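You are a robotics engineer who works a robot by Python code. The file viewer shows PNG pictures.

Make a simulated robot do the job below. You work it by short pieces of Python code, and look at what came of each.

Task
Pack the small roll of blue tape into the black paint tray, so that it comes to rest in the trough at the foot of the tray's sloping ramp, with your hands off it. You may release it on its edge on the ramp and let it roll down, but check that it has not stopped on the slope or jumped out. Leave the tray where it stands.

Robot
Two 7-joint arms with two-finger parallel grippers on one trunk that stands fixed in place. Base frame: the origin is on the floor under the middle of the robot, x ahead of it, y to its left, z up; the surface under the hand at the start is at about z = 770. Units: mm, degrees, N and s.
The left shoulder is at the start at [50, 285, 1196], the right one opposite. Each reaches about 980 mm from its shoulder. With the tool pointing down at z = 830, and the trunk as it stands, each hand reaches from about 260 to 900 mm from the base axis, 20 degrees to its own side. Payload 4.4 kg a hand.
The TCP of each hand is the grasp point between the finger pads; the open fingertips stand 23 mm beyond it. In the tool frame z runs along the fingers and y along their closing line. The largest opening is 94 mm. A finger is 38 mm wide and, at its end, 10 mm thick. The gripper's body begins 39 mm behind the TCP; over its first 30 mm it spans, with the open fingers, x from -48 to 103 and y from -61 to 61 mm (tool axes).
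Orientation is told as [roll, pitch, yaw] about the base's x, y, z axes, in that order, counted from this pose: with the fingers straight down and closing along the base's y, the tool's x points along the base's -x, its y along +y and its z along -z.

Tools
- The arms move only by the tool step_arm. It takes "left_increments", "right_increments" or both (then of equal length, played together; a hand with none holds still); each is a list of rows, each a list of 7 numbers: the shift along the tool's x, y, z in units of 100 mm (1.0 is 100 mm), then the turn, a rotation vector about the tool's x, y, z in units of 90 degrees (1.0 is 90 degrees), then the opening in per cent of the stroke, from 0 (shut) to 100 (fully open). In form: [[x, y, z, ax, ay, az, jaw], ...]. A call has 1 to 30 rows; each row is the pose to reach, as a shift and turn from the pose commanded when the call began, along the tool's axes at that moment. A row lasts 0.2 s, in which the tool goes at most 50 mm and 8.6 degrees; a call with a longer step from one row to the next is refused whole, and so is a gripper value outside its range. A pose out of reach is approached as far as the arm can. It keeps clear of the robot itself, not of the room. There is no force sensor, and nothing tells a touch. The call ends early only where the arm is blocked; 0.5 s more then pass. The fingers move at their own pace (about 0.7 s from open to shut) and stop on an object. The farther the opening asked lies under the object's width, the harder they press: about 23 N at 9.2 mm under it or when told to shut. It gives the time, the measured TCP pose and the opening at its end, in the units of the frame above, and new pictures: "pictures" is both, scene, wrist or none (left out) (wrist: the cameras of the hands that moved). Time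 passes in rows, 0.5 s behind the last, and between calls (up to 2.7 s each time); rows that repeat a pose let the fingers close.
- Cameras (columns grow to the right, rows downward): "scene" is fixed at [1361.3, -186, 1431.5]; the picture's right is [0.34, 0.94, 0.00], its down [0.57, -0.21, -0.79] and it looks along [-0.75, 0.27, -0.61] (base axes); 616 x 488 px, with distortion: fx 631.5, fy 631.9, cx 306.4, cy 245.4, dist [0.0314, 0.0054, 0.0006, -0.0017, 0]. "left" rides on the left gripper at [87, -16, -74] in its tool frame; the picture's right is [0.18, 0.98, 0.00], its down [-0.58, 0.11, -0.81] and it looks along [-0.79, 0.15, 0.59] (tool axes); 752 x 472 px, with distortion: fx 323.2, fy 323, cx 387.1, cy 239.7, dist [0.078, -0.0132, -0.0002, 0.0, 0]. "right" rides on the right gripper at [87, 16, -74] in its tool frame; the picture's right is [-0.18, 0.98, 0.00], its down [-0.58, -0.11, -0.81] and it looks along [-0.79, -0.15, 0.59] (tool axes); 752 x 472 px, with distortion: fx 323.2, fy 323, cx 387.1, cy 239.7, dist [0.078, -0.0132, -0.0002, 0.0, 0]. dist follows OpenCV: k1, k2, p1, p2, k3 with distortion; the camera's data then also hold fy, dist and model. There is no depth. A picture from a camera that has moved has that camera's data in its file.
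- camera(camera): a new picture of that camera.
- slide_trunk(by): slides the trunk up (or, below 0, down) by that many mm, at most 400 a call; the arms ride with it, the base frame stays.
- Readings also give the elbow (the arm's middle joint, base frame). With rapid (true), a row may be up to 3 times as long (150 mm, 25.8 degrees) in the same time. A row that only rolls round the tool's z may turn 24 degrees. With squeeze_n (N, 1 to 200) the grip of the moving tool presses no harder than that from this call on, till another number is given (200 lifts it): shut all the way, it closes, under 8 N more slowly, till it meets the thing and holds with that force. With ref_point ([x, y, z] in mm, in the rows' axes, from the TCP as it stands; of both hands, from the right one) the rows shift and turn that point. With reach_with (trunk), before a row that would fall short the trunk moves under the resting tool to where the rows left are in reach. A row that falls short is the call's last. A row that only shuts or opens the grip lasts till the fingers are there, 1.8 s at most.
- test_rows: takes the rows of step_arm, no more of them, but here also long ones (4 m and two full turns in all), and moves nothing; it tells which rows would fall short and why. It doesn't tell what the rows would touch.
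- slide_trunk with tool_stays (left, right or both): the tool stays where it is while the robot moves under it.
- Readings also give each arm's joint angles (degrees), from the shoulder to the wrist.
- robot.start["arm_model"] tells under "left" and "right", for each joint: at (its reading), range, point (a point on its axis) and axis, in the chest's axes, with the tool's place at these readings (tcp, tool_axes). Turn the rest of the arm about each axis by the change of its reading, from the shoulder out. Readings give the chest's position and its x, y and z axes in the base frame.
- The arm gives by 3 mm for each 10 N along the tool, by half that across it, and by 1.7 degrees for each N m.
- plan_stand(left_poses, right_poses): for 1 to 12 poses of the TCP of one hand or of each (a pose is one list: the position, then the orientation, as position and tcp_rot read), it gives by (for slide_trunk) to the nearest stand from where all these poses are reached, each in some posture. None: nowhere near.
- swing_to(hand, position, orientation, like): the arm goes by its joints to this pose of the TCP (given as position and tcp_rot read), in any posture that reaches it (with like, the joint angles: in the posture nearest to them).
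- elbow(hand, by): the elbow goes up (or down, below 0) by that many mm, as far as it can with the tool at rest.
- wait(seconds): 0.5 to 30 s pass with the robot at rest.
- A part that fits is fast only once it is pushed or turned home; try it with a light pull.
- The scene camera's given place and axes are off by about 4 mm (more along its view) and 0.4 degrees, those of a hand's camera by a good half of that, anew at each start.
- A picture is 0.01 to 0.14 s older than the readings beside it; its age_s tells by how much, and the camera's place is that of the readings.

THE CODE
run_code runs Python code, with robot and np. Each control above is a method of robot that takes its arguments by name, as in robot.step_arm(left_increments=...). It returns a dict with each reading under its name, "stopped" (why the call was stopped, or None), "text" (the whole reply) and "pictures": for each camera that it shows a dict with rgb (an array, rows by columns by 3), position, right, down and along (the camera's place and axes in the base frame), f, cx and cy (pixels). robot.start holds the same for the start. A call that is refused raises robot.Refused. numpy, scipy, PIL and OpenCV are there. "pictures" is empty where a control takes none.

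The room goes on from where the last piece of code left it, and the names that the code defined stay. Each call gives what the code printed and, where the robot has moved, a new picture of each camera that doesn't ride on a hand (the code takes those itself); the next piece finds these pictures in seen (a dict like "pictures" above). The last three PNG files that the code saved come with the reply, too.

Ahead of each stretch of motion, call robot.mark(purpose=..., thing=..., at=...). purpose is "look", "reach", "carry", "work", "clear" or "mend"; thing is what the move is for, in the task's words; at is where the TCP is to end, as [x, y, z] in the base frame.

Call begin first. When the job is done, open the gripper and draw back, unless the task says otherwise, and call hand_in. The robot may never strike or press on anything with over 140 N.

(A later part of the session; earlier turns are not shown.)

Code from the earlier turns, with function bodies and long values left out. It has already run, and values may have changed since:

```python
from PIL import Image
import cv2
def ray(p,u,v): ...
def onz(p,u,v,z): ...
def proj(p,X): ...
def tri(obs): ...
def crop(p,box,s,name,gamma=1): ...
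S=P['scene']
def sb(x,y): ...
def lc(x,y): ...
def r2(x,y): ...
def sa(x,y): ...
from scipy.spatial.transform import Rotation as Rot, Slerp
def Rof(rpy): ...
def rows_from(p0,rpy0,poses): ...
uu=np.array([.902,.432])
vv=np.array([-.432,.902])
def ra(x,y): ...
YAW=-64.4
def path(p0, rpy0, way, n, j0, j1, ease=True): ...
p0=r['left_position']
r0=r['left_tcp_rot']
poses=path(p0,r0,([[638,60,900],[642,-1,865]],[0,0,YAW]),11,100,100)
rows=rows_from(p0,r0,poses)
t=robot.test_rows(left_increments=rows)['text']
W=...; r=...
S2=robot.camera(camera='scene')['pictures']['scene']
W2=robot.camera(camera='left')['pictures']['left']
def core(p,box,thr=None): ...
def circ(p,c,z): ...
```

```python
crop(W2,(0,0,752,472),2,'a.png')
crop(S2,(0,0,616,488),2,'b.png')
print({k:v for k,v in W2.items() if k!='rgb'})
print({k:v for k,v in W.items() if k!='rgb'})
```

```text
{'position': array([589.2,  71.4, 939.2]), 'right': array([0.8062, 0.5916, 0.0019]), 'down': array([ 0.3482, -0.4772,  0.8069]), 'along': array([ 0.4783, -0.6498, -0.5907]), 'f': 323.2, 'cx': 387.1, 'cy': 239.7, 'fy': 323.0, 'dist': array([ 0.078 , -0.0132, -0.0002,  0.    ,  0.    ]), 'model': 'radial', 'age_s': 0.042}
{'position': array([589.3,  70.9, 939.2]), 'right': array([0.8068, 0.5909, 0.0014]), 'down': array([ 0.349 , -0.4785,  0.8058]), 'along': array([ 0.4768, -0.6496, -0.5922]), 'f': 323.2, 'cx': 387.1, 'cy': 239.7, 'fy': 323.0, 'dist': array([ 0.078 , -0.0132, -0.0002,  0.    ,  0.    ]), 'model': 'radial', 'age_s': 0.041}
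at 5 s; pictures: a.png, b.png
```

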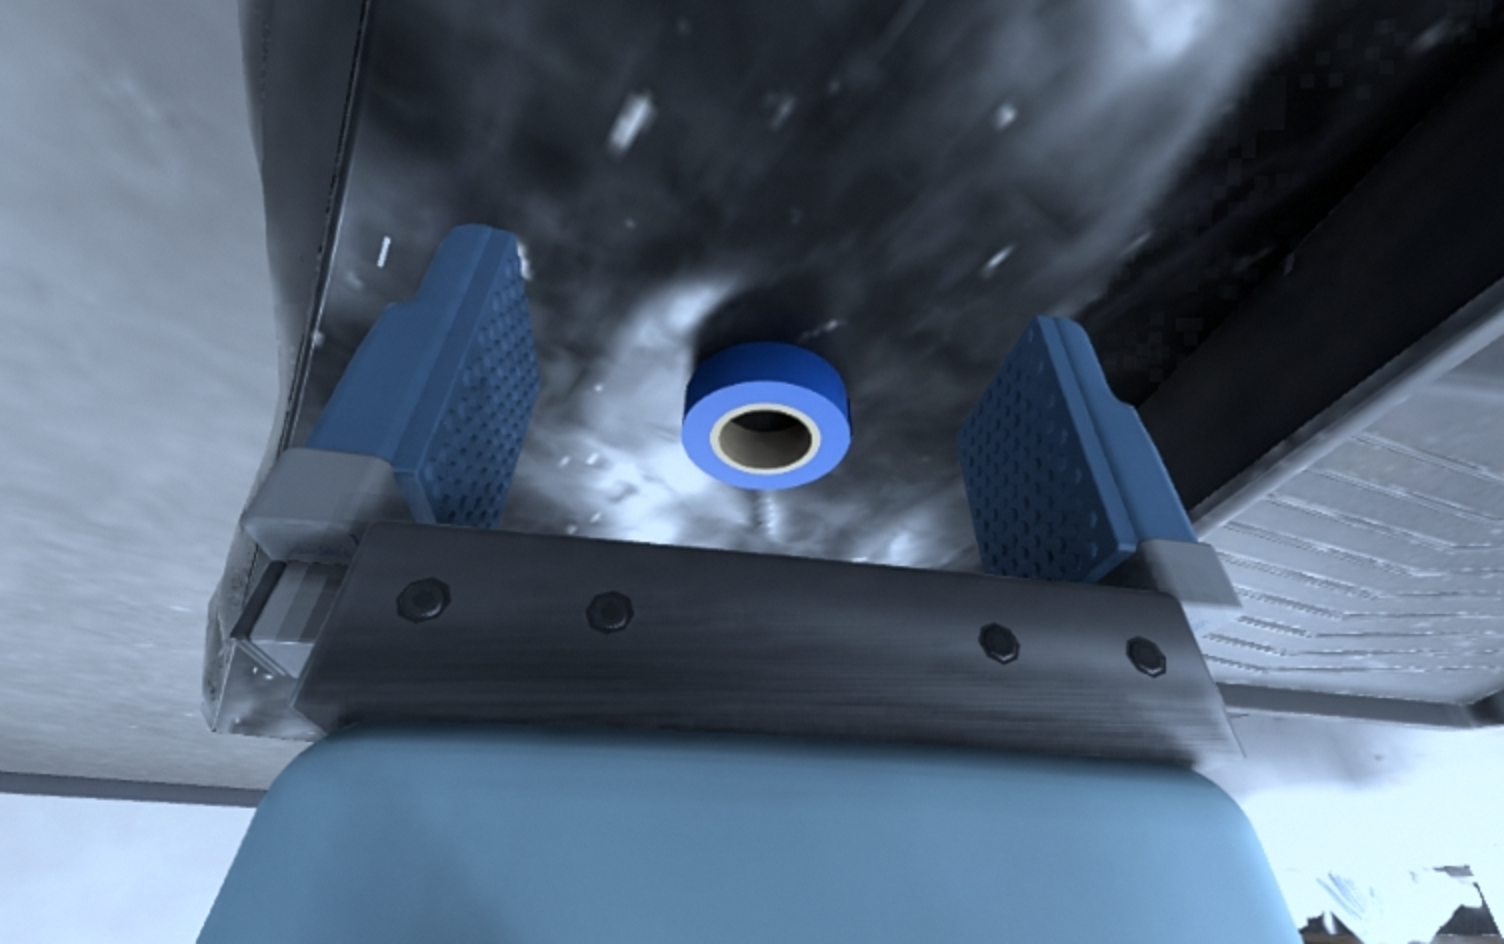

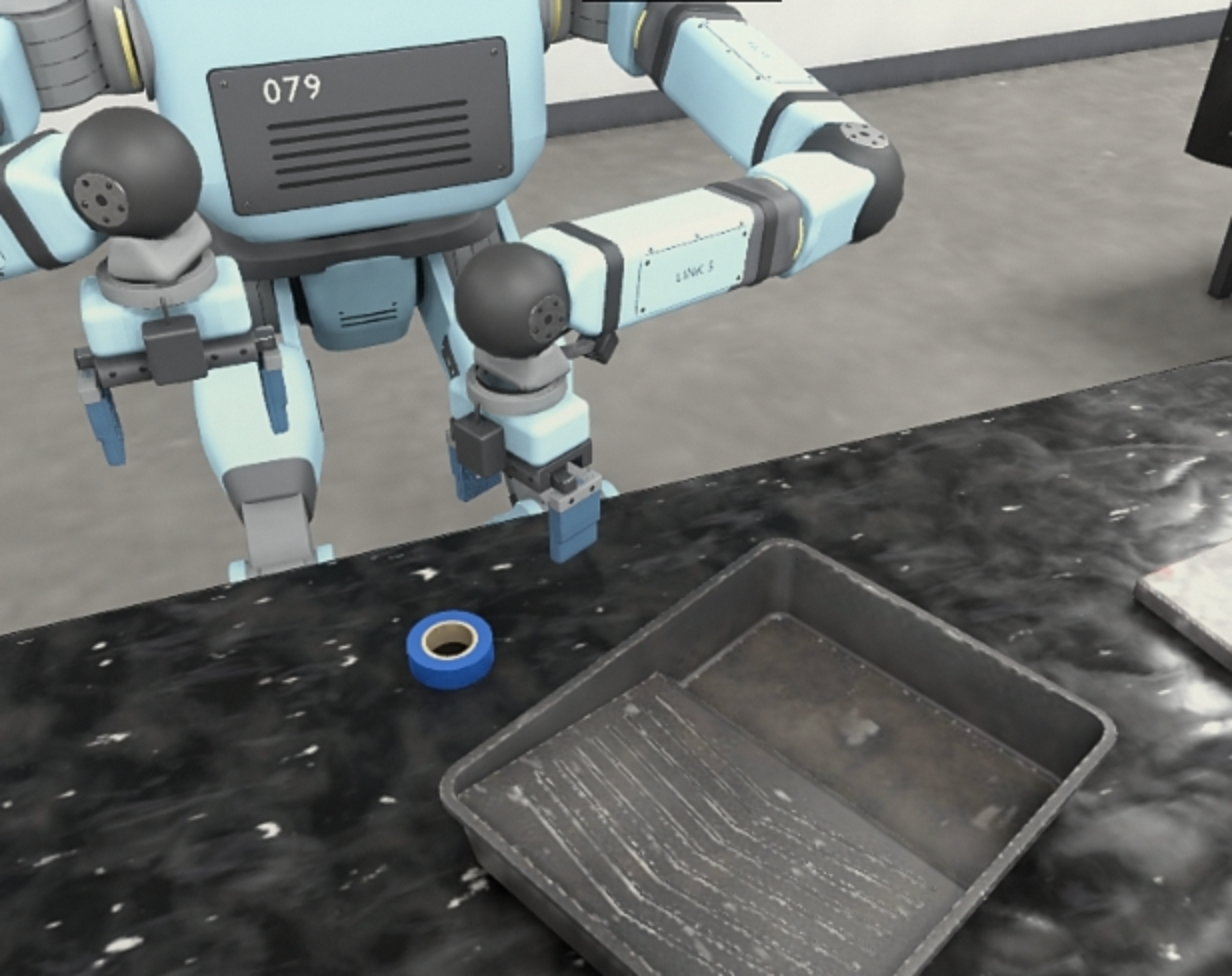

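```python
r3=robot.camera(camera='scene');S3=r3['pictures']['scene']
W3=robot.camera(camera='left')['pictures']['left']
print(r3['text'])
for z in (786,789,792,795):
    print(z,'first',circ(W,core(W,(300,30,450,190)),z),'wrist',circ(W2,core(W2,(320,150,450,260)),z),circ(W3,core(W3,(320,150,450,260)),z))
    try: print('   scene',circ(S2,core(S2,(195,295,260,350)),z),circ(S3,core(S3,(195,295,260,350)),z))
    except Exception as e: print(e)
outer=[w2(*q) for q in [(766,380),(682,432),(850,436),(766,489)]]
for z in (789,792): print(circ(W2,outer,z))
print('bottom edge',onz(W2,*w2(766,342),770),'top edge',onz(W2,*w2(766,380),790))
crop(W3,(0,0,752,472),2,'a.png')
crop(S3,(150,200,400,420),4,'b.png')
```

```text
taken
786 first (array([647.8, -17.2]), np.float64(20.6)) wrist (array([695.8, -79.5]), np.float64(20.5)) (array([695.9, -79.5]), np.float64(20.7))
   scene (array([694. , -71.3]), np.float64(21.6)) (array([694.1, -71.2]), np.float64(21.6))
789 first (array([646.7, -15.5]), np.float64(20.2)) wrist (array([693.7, -76.5]), np.float64(20.1)) (array([693.8, -76.6]), np.float64(20.3))
   scene (array([697.1, -71.8]), np.float64(21.5)) (array([697.2, -71.8]), np.float64(21.5))
792 first (array([645.5, -13.8]), np.float64(19.8)) wrist (array([691.6, -73.6]), np.float64(19.7)) (array([691.7, -73.6]), np.float64(19.9))
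   scene (array([700.2, -72.4]), np.float64(21.4)) (array([700.3, -72.3]), np.float64(21.4))
795 first (array([644.4, -12.1]), np.float64(19.4)) wrist (array([689.5, -70.6]), np.float64(19.3)) (array([689.6, -70.7]), np.float64(19.5))
   scene (array([703.3, -72.9]), np.float64(21.3)) (array([703.4, -72.8]), np.float64(21.3))
Traceback (most recent call last):
  File "code10", line 9, in <module>
    outer=[w2(*q) for q in [(766,380),(682,432),(850,436),(766,489)]]
           ^^
NameError: name 'w2' is not defined
at 5 s; pictures: none, as the robot has not moved
```

```python
def w2(x,y): return ((x+.5)/2-.5,(y+.5)/2-.5)
outer=[w2(*q) for q in [(766,380),(682,432),(850,436),(766,489)]]
for z in (786,789,792): print(z,circ(W2,outer,z), onz(W2,*w2(766,380),z).round(1))
print('bottom edge',[onz(W2,*w2(766,342),z).round(1) for z in (767,770,773)])
# table specks seen by both cameras
def s2(x,y): return (S3,*w2(x,y))
print('speck',tri([s2(599,609),(W3,*w2(996,260))]))
print('speck',tri([s2(578,535),(W3,*w2(1006,116))]))
print('speck',tri([s2(428,573),(W3,*w2(522,260))]))
print('speck',tri([s2(502,566),(W3,*w2(631,122))]))
print('tape',tri([s2(450,639),(W3,*w2(765.5,438))]))
d=np.abs(S3['rgb'].astype(int)-S['rgb'].astype(int)).max(2)
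Image.fromarray(np.clip(d*4,0,255).astype(np.uint8)).resize((1232,976)).save('c.png')
crop(W3,(0,0,752,472),2,'a.png')
crop(S3,(150,200,400,420),4,'b.png')
```

```text
786 (array([696., -79.]), np.float64(31.0)) [677.8 -53.7 786. ]
789 (array([693.9, -76.1]), np.float64(30.4)) [676.1 -51.3 789. ]
792 (array([691.8, -73.1]), np.float64(29.8)) [674.3 -48.8 792. ]
bottom edge [array([678.1, -54.2, 767. ]), array([676.5, -52.1, 770. ]), array([675. , -49.9, 773. ])]
speck (array([701.7,  30.8, 790.9]), [10.2, 10.2])
speck (array([653.6,  46.2, 820. ]), [4.2, 4.2])
speck (array([599.9, -67. , 772. ]), [0.9, 0.9])
speck (array([609.4, -11. , 771.2]), [2.8, 2.8])
tape (array([694.1, -72.9, 788.3]), [2.5, 2.5])
at 5 s; pictures: c.png, a.png, b.png
```

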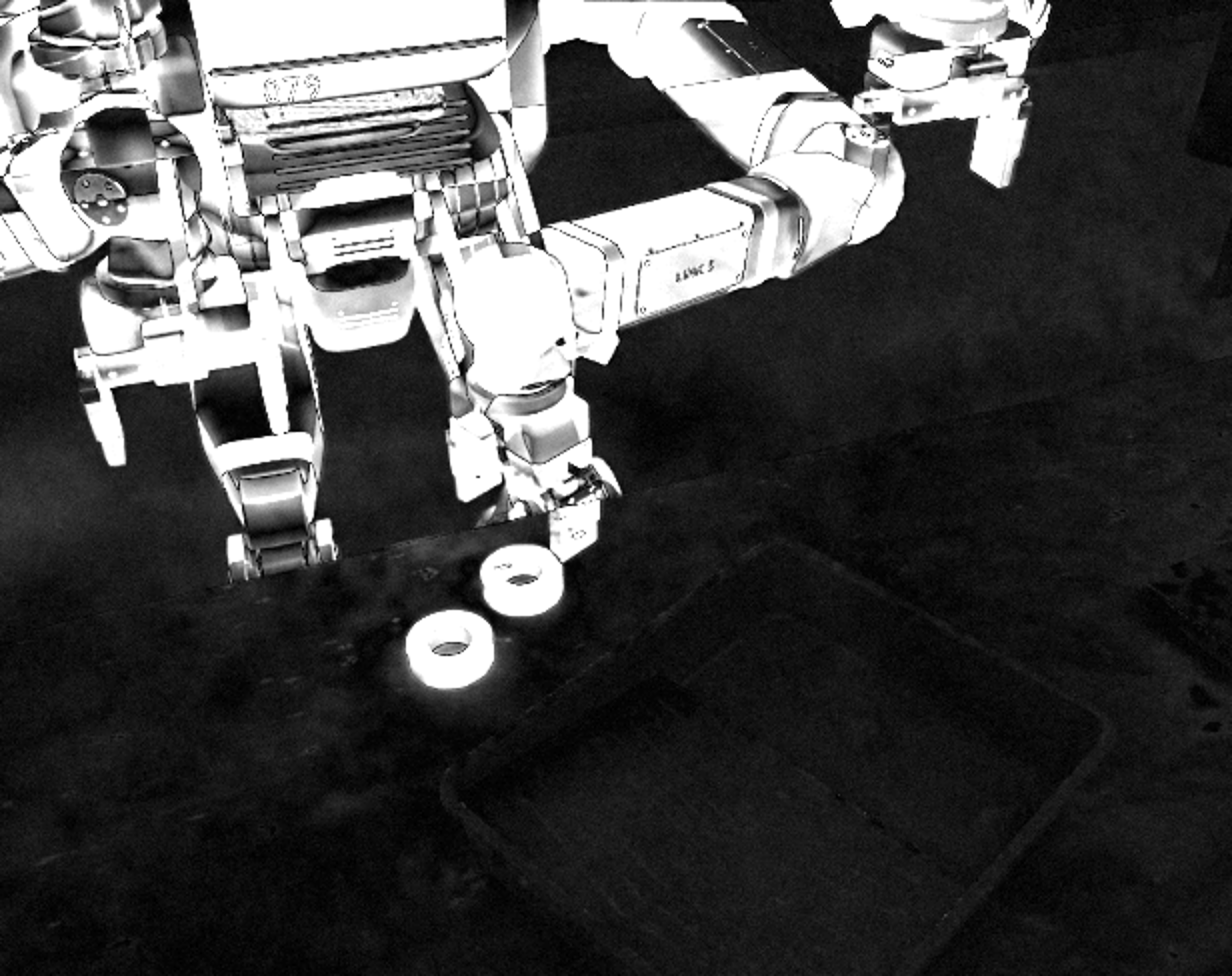

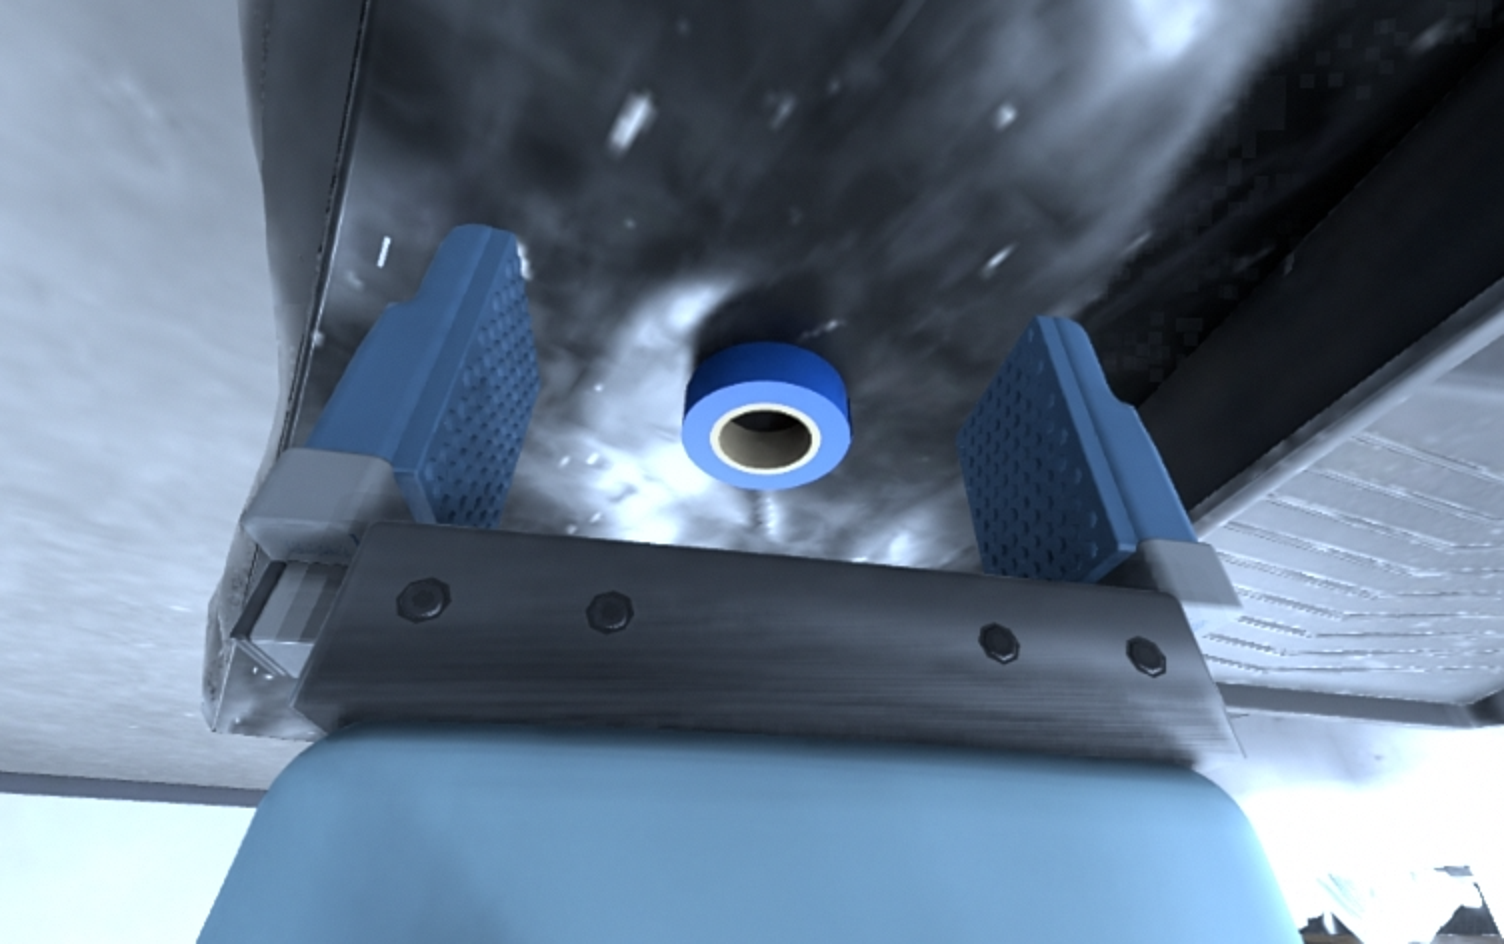

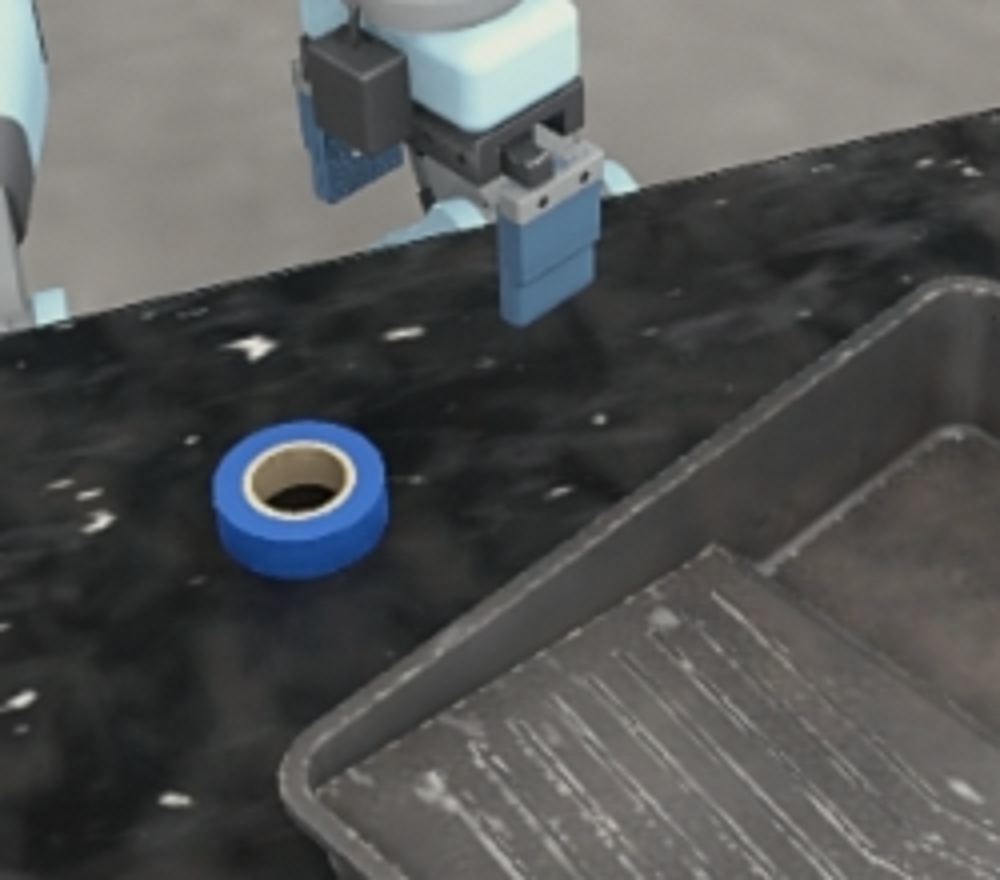

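```python
G=np.array([694,-75,798.])
robot.mark(purpose='reach',thing='small roll of blue tape',at=G.tolist())
p0=np.array([642,-1,865.]);r0=[0,0,YAW]
poses=[(p,[0,0,YAW],100) for p in ([649,-11,862],[665,-34,855],[682,-58,844],[692,-72,828],[694,-75,811],G)]
rows=rows_from(p0,r0,poses)
t=robot.test_rows(left_increments=rows)['text']; print(t)
if 'every row' in t:
    r=robot.step_arm(left_increments=rows,pictures='wrist'); print(r['text'])
    W=r['pictures']['left']; crop(W,(0,0,752,472),2,'a.png')
```

```text
every row is in reach
clock: 7.0
left_position: [692.8, -73.6, 798.2]
left_tcp_rot: [0.1, 0.0, -64.4]
left_opening: 93.9
left_joint angles: [76.5, -2.1, -80.5, 56.0, 73.1, -90.5, -7.6]
left_elbow: [457.7, 251.2, 961.4]
right_position: [604.0, -215.5, 969.5]
right_tcp_rot: [0.0, -0.1, 0.0]
right_opening: 93.7
right_joint angles: [79.4, 37.6, -65.3, 99.0, -95.8, 109.1, -121.4]
right_elbow: [390.6, -526.3, 1001.7]
left joints allow a turn about the tool's z of: [160.0, -180.0]
trunk travel left (down, up): [-135.0, 428.0]
chest position: [-0.3, -0.4, 1056.5]
chest axes: [[1.0, -0.0001, -0.0001], [0.0001, 1.0, 0.0], [0.0001, 0.0, 1.0]]
at 7 s; pictures: scene, a.png
```

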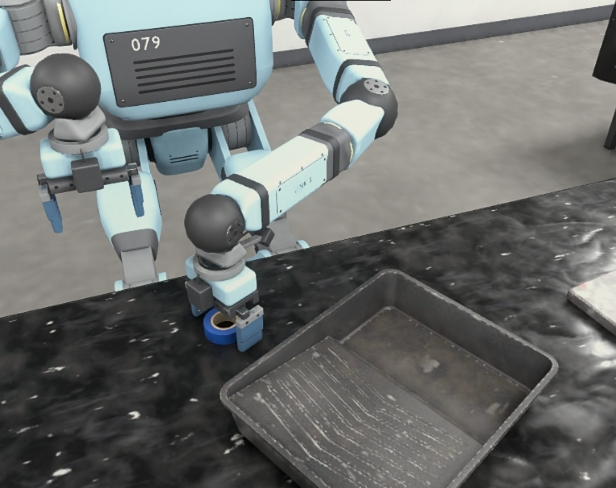

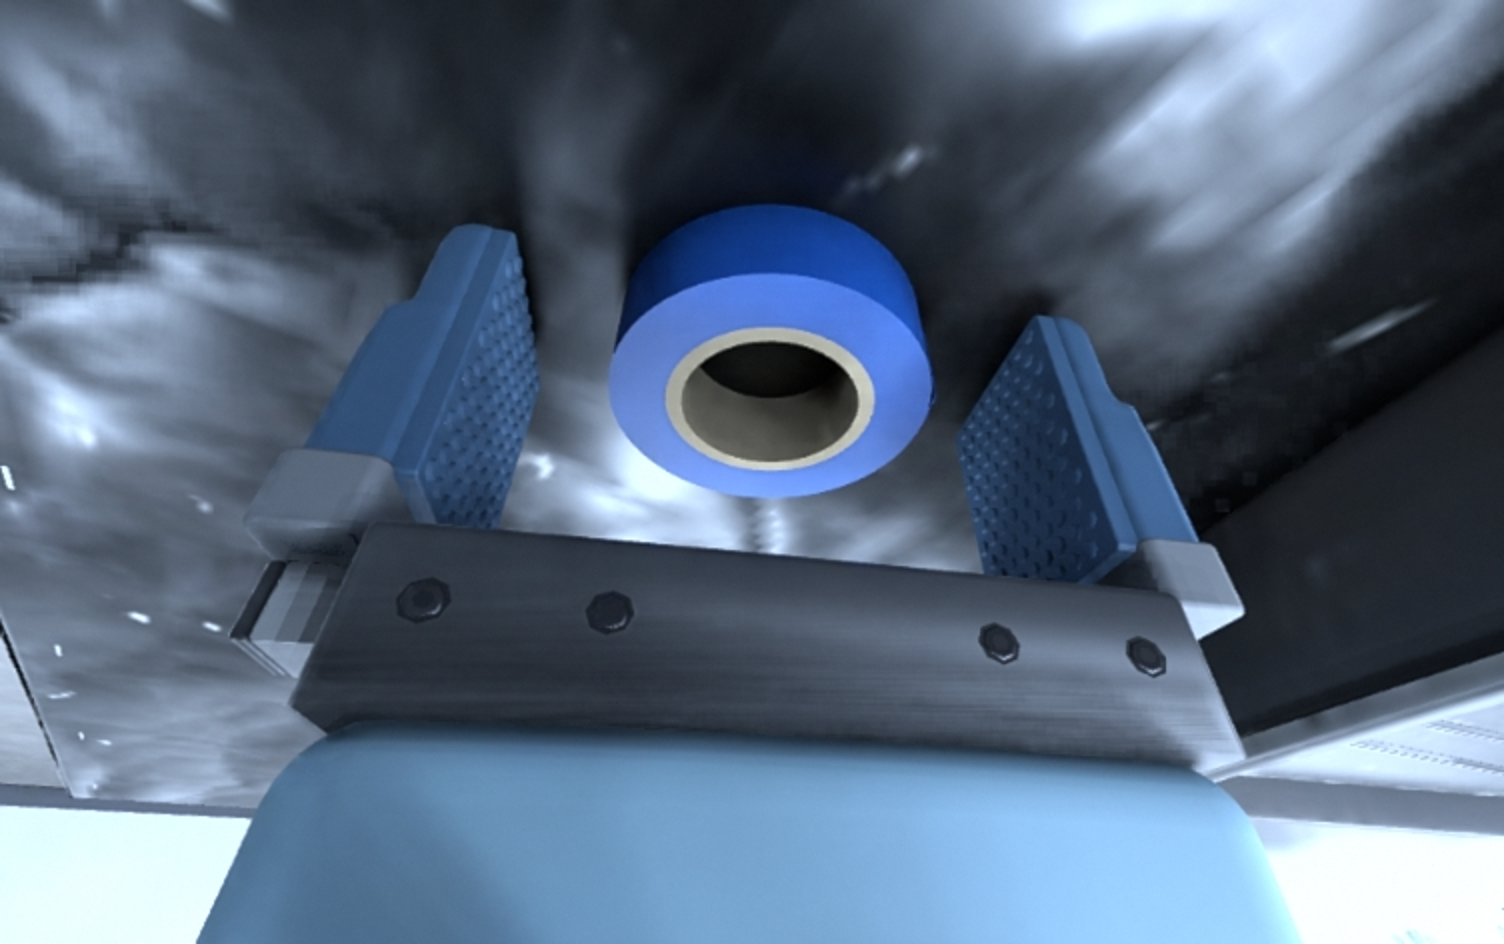

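```python
Wn=robot.camera(camera='left')['pictures']['left']
c,rad=circ(Wn,core(Wn,(280,80,490,260)),789); print(c,rad)
assert np.linalg.norm(c-G[:2])<7
r=robot.step_arm(left_increments=[[0,0,0,0,0,0,0]]); print(r['left_opening'],r['left_position'],r['stopped'])
assert 54<r['left_opening']<68
PL=805*uu-218*vv; print(PL)
robot.mark(purpose='carry',thing='small roll of blue tape',at=[*map(float,PL),803.])
way=[[694,-75,810],[696,-71,836],[704,-54,864],[719,-24,882],[738,12,888],[758,48,889],[778,84,888],[797,116,885],[812,140,878],[*PL,868]]
rows=rows_from(G,[0,0,YAW],[(p,[0,0,YAW],0) for p in way])
print([(round(float(np.dot(p[:2],uu))),round(float(np.dot(p[:2],vv))),p[2]) for p in way])
t=robot.test_rows(left_increments=rows)['text']; print(t)
if 'every row' in t:
    r=robot.step_arm(left_increments=rows,pictures='wrist'); print(r['text'])
    W=r['pictures']['left']; crop(W,(0,0,752,472),2,'a.png')
```

```text
[693.  -76.2] 19.7
59.2 [692.8, -73.6, 798.1] None
[820.286 151.124]
[(594, -367, 810), (597, -365, 836), (612, -353, 864), (638, -332, 882), (671, -308, 888), (704, -284, 889), (738, -260, 888), (769, -240, 885), (793, -225, 878), (805, -218, 868)]
every row is in reach
clock: 10.6
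left_position: [819.6, 151.0, 867.5]
left_tcp_rot: [0.2, -0.1, -64.4]
left_opening: 59.2
left_joint angles: [82.8, 9.7, -76.0, 41.5, 75.7, -92.9, -33.9]
left_elbow: [463.9, 337.4, 1014.1]
right_position: [603.3, -214.0, 967.6]
right_tcp_rot: [0.0, -0.1, 0.0]
right_opening: 93.7
right_joint angles: [79.1, 37.7, -65.5, 99.1, -96.1, 108.8, -121.4]
right_elbow: [392.7, -528.1, 1003.4]
left joints allow a turn about the tool's z of: [130.0, -210.0]
trunk travel left (down, up): [-135.0, 428.0]
chest position: [0.1, 0.0, 1061.1]
chest axes: [[1.0, 0.0, -0.0002], [0.0, 1.0, -0.0001], [0.0002, 0.0001, 1.0]]
at 11 s; pictures: scene, a.png
```

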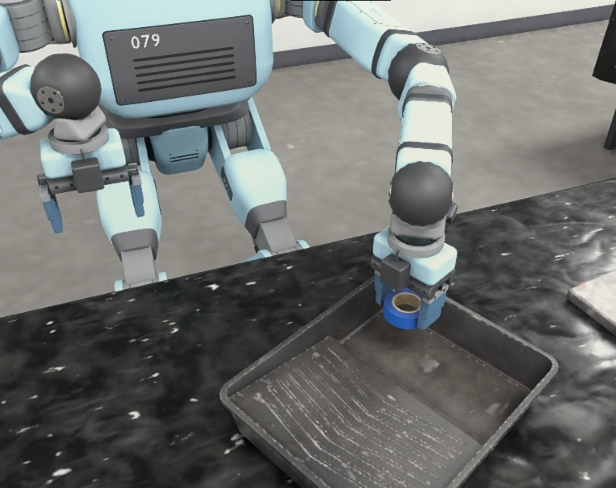

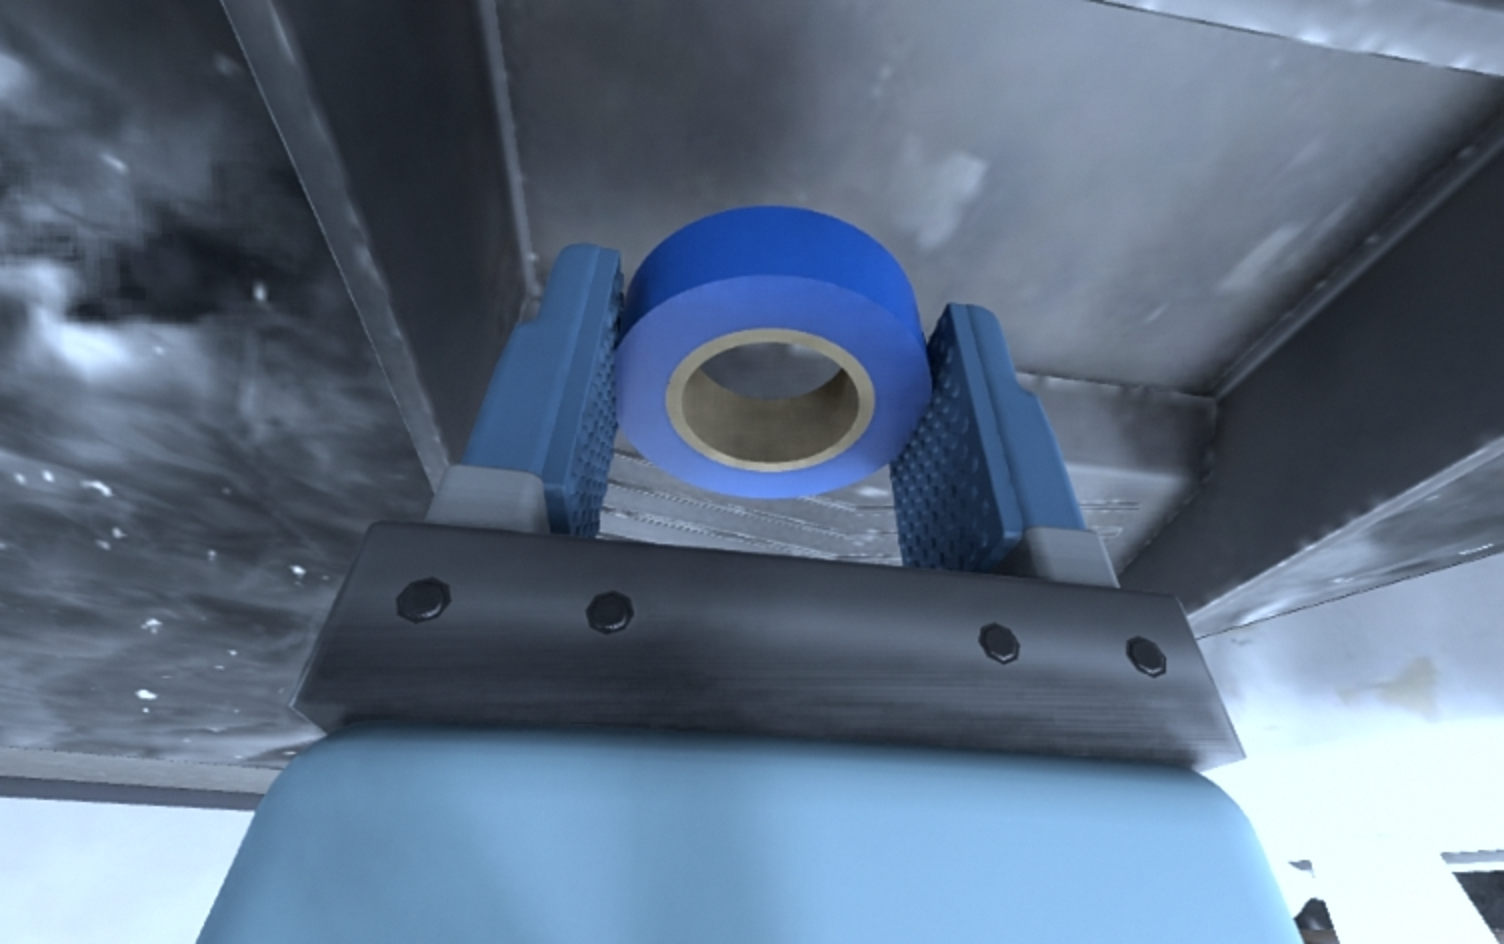

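```python
Wn=robot.camera(camera='left')['pictures']['left']
def uvz(X): return (round(float(X[:2]@uu),1),round(float(X[:2]@vv),1),round(float(X[2]),1))
for n,q,z in [('side floor',(505,100),774),('side floor',(527,250),774),('side rim in',(290,60),832),('side rim in',(420,390),832),('back rim in',(1100,2),832),('back rim in',(1490,72),832),('foot',(1100,383),774),('foot',(1212,400),774)]:
    print(n,uvz(onz(Wn,*w2(*q),z)))
print(tri([sb(920,460),(Wn,*w2(935,192))]),tri([sb(1170,635),(Wn,*w2(1265,255))]))
print(tri([sb(920,460),r2(1412,230),(Wn,*w2(935,192))]))
rows=rows_from([*PL,868],[0,0,YAW],[([*PL,z],[0,0,YAW],0) for z in (852,830,814,805,802)])
print(robot.test_rows(left_increments=rows)['text'])
```

```text
side floor (737.5, -217.1, 774.0)
side floor (737.3, -258.5, 774.0)
side rim in (724.4, -188.4, 832.0)
side rim in (724.8, -259.6, 832.0)
back rim in (839.7, -158.7, 832.0)
back rim in (902.0, -158.2, 832.0)
foot (935.4, -277.9, 774.0)
foot (980.3, -279.2, 774.0)
(array([862. , 171.5, 773.7]), [3.3, 3.3]) (array([955.4, 211.7, 773.3]), [1.9, 1.9])
(array([862.5, 171.8, 775.3]), [2.9, 1.6, 3.9])
every row is in reach
at 11 s; pictures: scene
```

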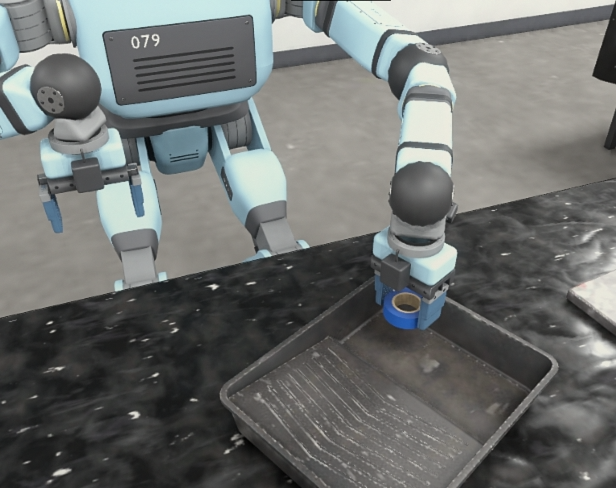

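```python
robot.mark(purpose='carry',thing='small roll of blue tape',at=[*map(float,PL),802.])
r=robot.step_arm(left_increments=rows,pictures='wrist'); print(r['text'])
W=r['pictures']['left']; crop(W,(0,0,752,472),2,'a.png')
```

```text
clock: 11.9
left_position: [819.9, 152.7, 801.4]
left_tcp_rot: [0.1, 0.0, -64.4]
left_opening: 59.2
left_joint angles: [78.3, 8.7, -76.2, 38.9, 73.3, -88.3, -35.4]
left_elbow: [459.3, 328.3, 980.0]
right_position: [603.1, -214.1, 967.6]
right_tcp_rot: [0.0, -0.1, 0.0]
right_opening: 93.7
right_joint angles: [79.1, 37.7, -65.5, 99.1, -96.1, 108.8, -121.4]
right_elbow: [392.7, -528.1, 1003.4]
left joints allow a turn about the tool's z of: [130.0, -210.0]
trunk travel left (down, up): [-140.0, 423.0]
chest position: [0.0, 0.0, 1061.1]
chest axes: [[1.0, 0.0, 0.0], [0.0, 1.0, -0.0001], [0.0, 0.0001, 1.0]]
at 12 s; pictures: scene, a.png
```

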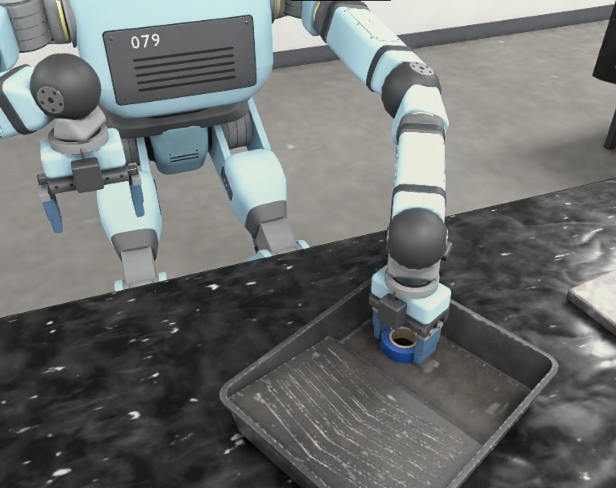

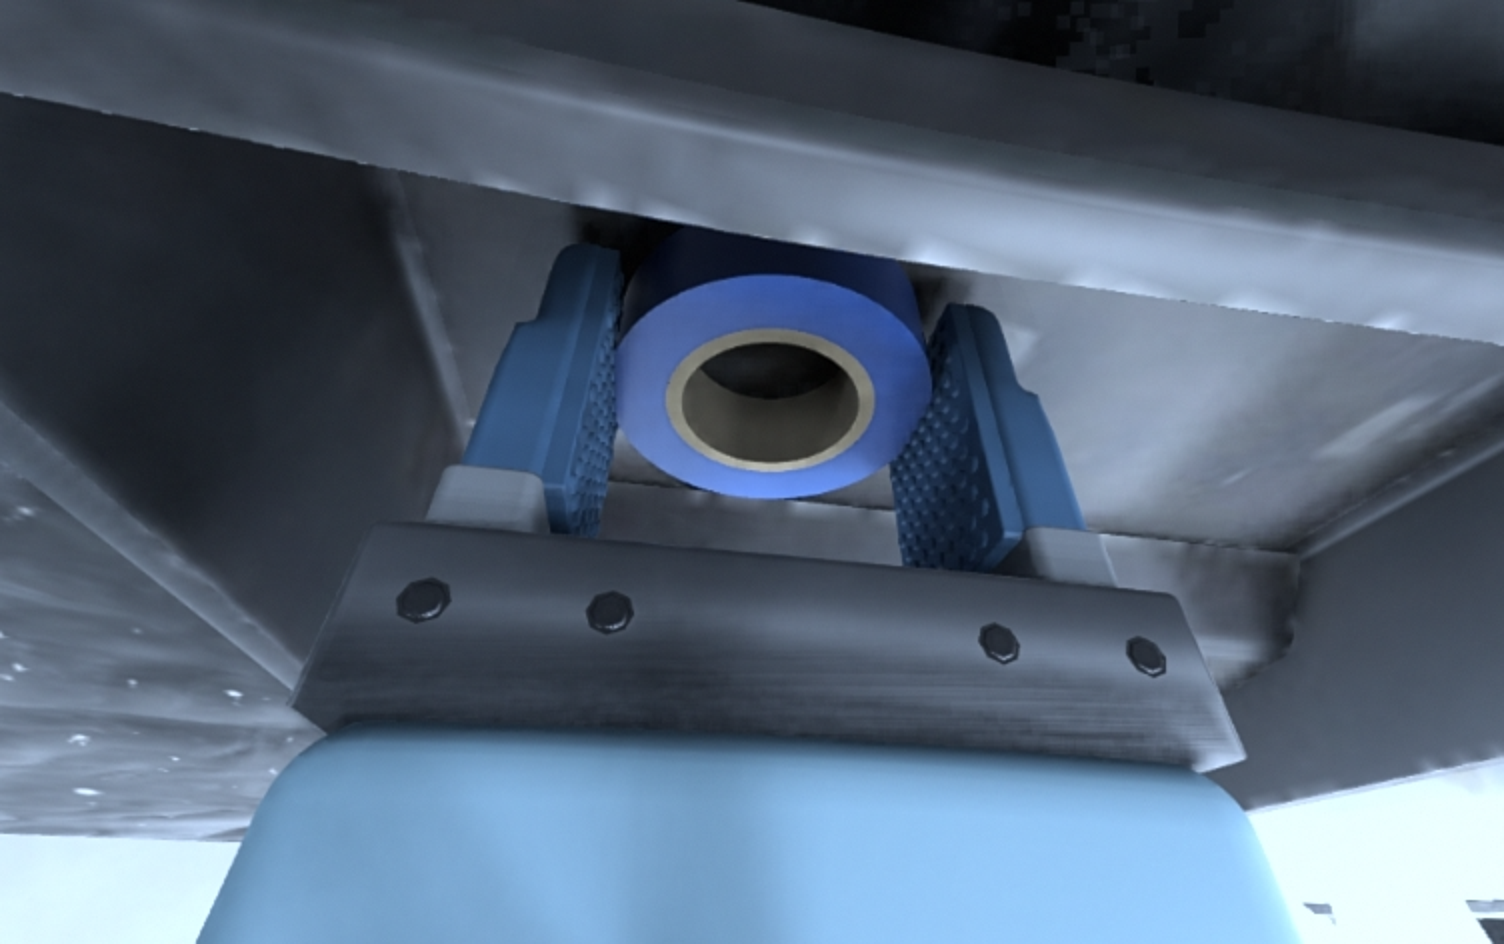

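```python
END=[735,205,930.]
robot.mark(purpose='clear',thing='small roll of blue tape',at=END)
way=[([*PL,802],86),([*PL,802],86),([*PL,802],86),([*PL,816],86),([*PL,845],86),([814,155,878],90),([795,167,906],100),([768,184,922],100),([746,198,928],100),(END,100)]
rows=rows_from([*PL,802],[0,0,YAW],[(p,[0,0,YAW],j) for p,j in way])
t=robot.test_rows(left_increments=rows)['text']; print(t)
if 'every row' in t:
    r=robot.step_arm(left_increments=[[0,0,0,0,0,0,86]]); print(r['left_opening'])
    r=robot.step_arm(left_increments=rows[3:],pictures='wrist'); print(r['text'])
    W=r['pictures']['left']; crop(W,(0,0,752,472),2,'a.png')
```

```text
every row is in reach
81.1
clock: 14.3
left_position: [734.4, 204.9, 929.5]
left_tcp_rot: [0.1, 0.2, -64.5]
left_opening: 93.9
left_joint angles: [83.1, 26.7, -73.1, 71.2, 79.4, -101.1, -21.9]
left_elbow: [432.5, 457.8, 1018.5]
right_position: [603.1, -213.9, 967.6]
right_tcp_rot: [0.0, -0.1, 0.0]
right_opening: 93.7
right_joint angles: [79.1, 37.6, -65.5, 99.1, -96.0, 108.8, -121.4]
right_elbow: [392.7, -528.1, 1003.4]
left joints allow a turn about the tool's z of: [150.0, -200.0]
trunk travel left (down, up): [-140.0, 423.0]
chest position: [0.7, -0.7, 1060.3]
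chest axes: [[1.0, 0.0, 0.0], [0.0, 1.0, -0.0002], [0.0, 0.0002, 1.0]]
at 14 s; pictures: scene, a.png
```

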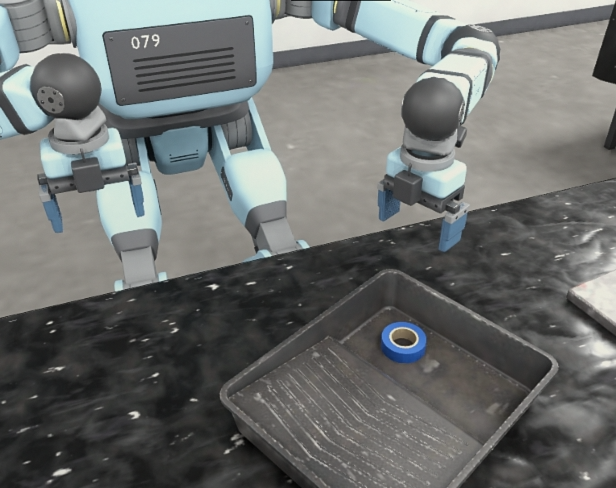

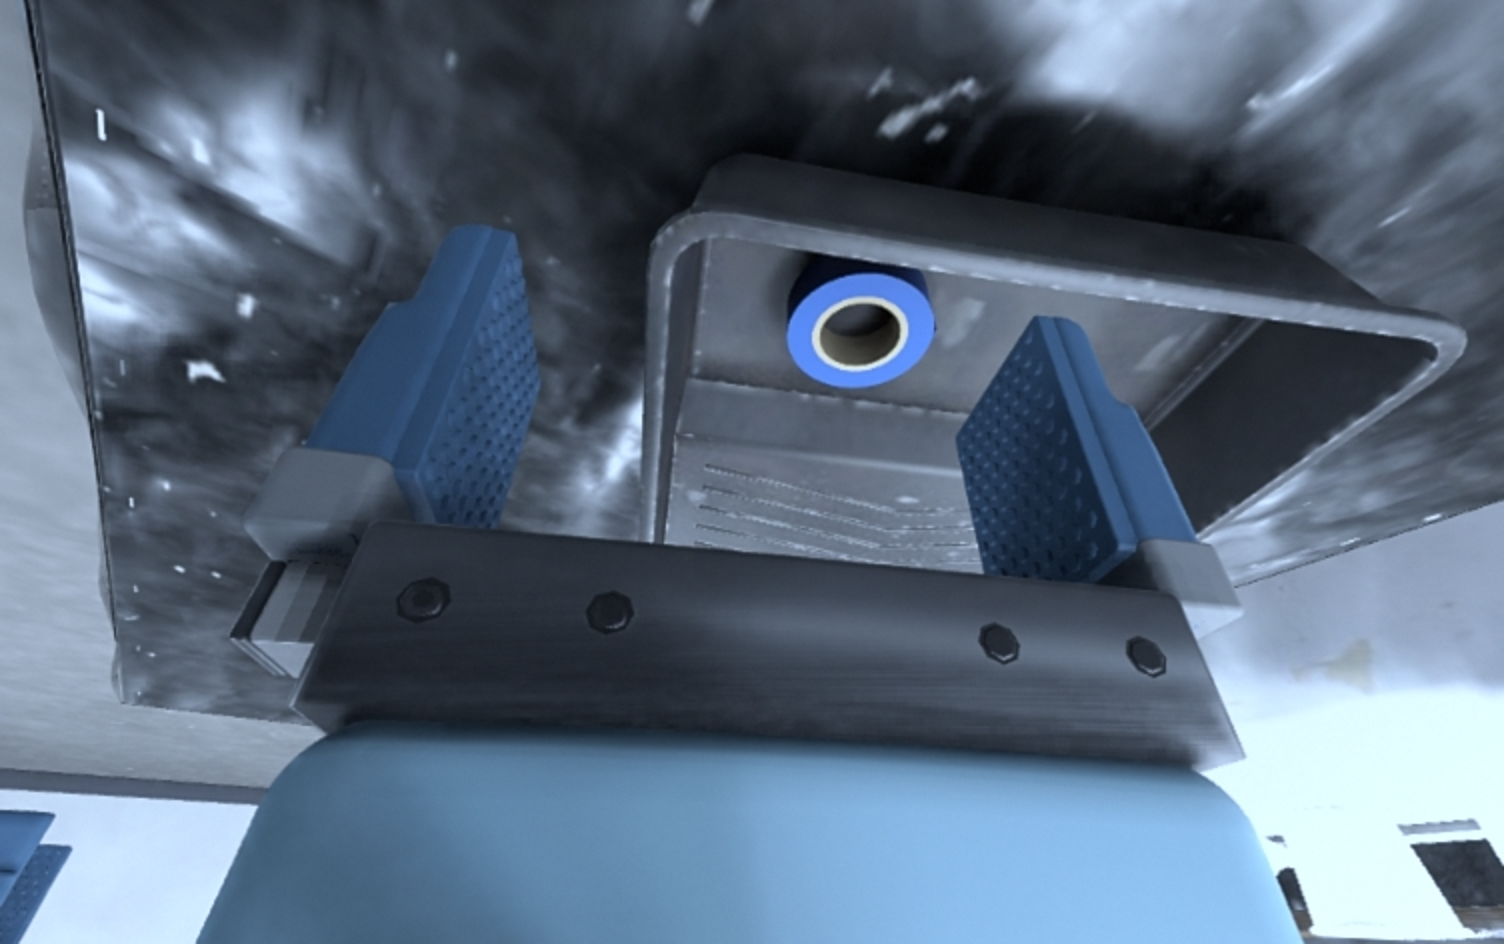

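```python
Sf=robot.camera(camera='scene')['pictures']['scene']
Wf=robot.camera(camera='left')['pictures']['left']
for p in (W,Wf):
    c,rad=circ(p,core(p,(380,120,480,205)),793); print(c,rad,uvz(np.r_[c,793]))
for p in (seen['scene'],Sf):
    c,rad=circ(p,core(p,(370,310,440,370)),793); print(c,rad)
d=np.abs(Sf['rgb'].astype(int)-S['rgb'].astype(int)).max(2)
Image.fromarray(np.clip(d*4,0,255).astype(np.uint8)).resize((1232,976)).save('a.png')
crop(Sf,(200,200,616,488),3,'b.png',0.8)
```

```text
[819.1 149.1] 20.0 (803.2, -219.4, 793.0)
[819.2 149. ] 20.1 (803.3, -219.5, 793.0)
[820.8 154.2] 21.4
[820.8 154.2] 21.4
at 14 s; pictures: a.png, b.png
```

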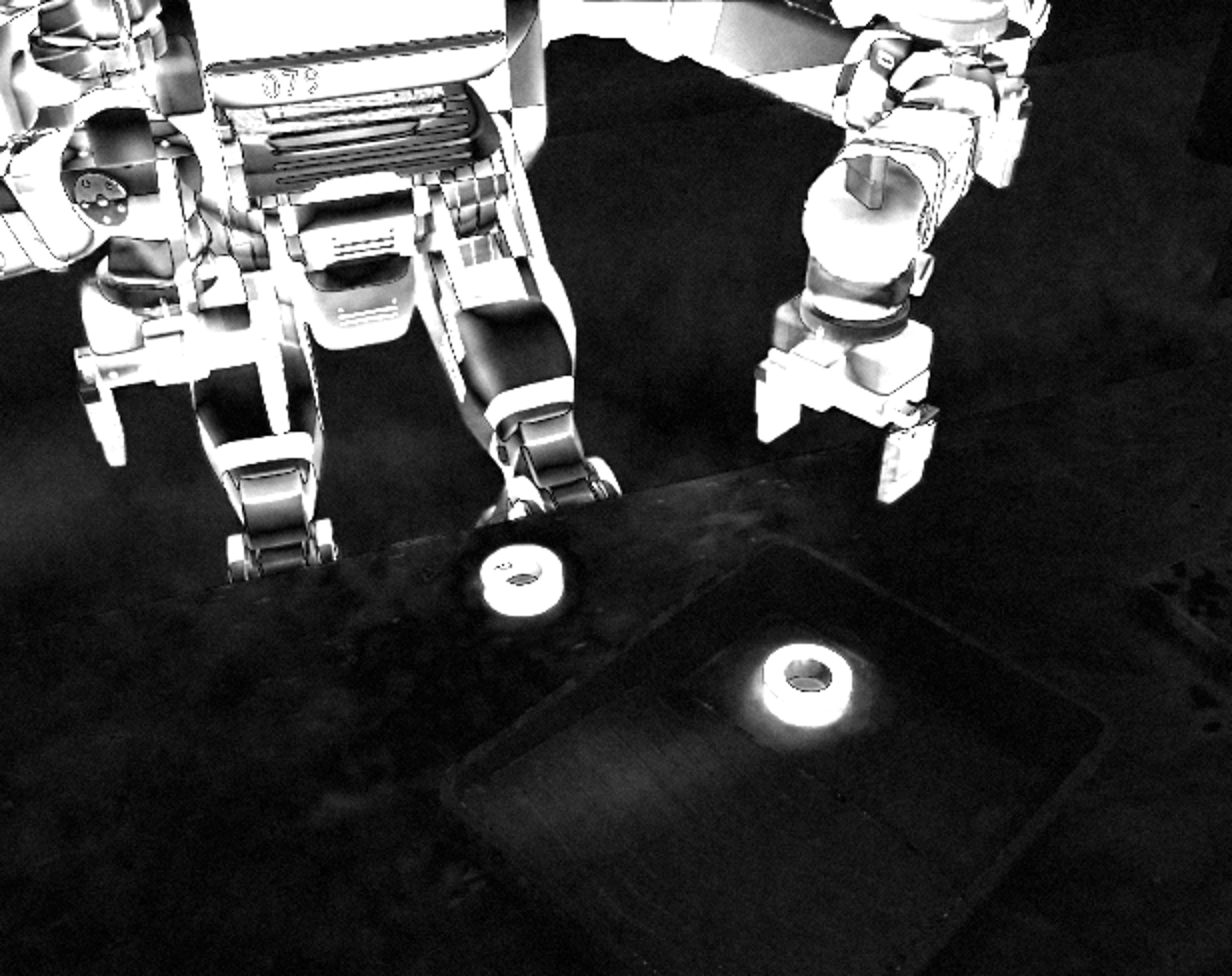

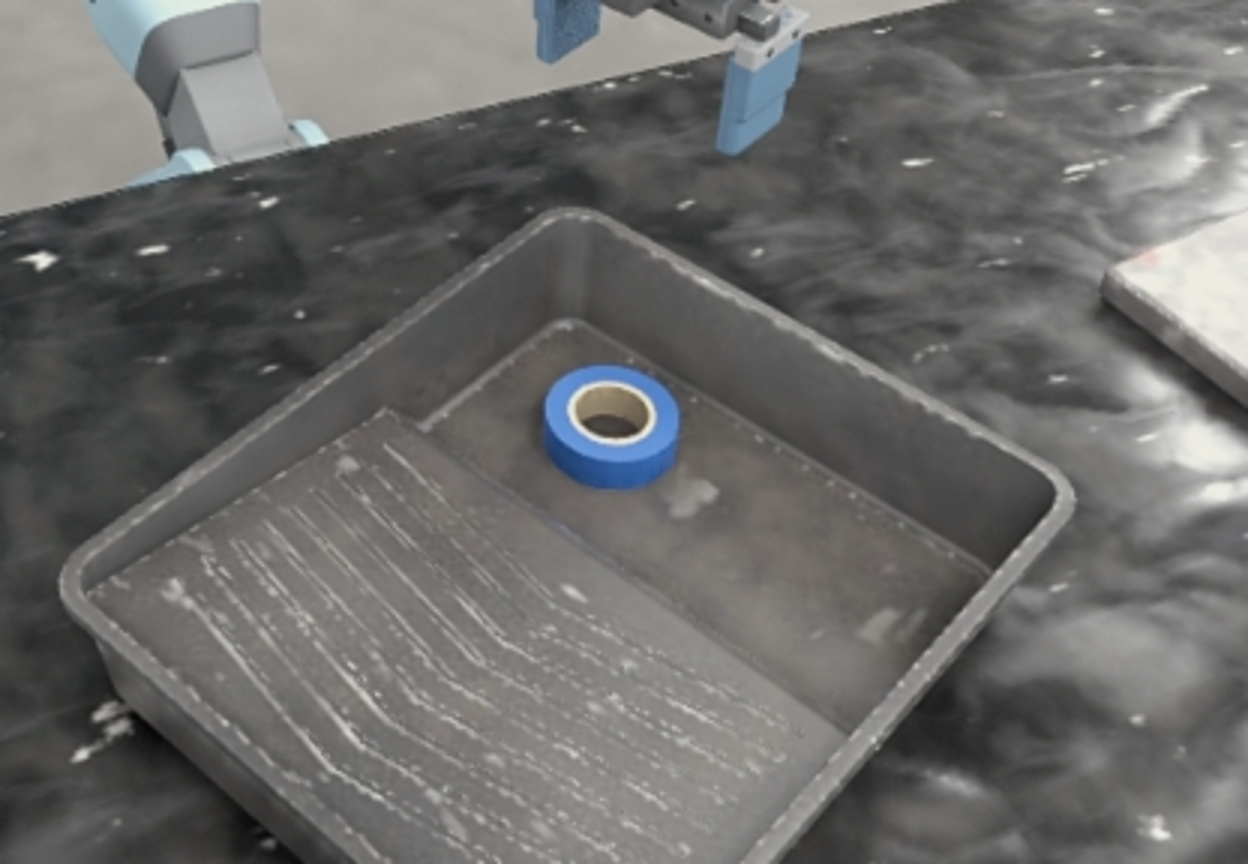

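Request:
hand_in()

```text
Handed in.
```

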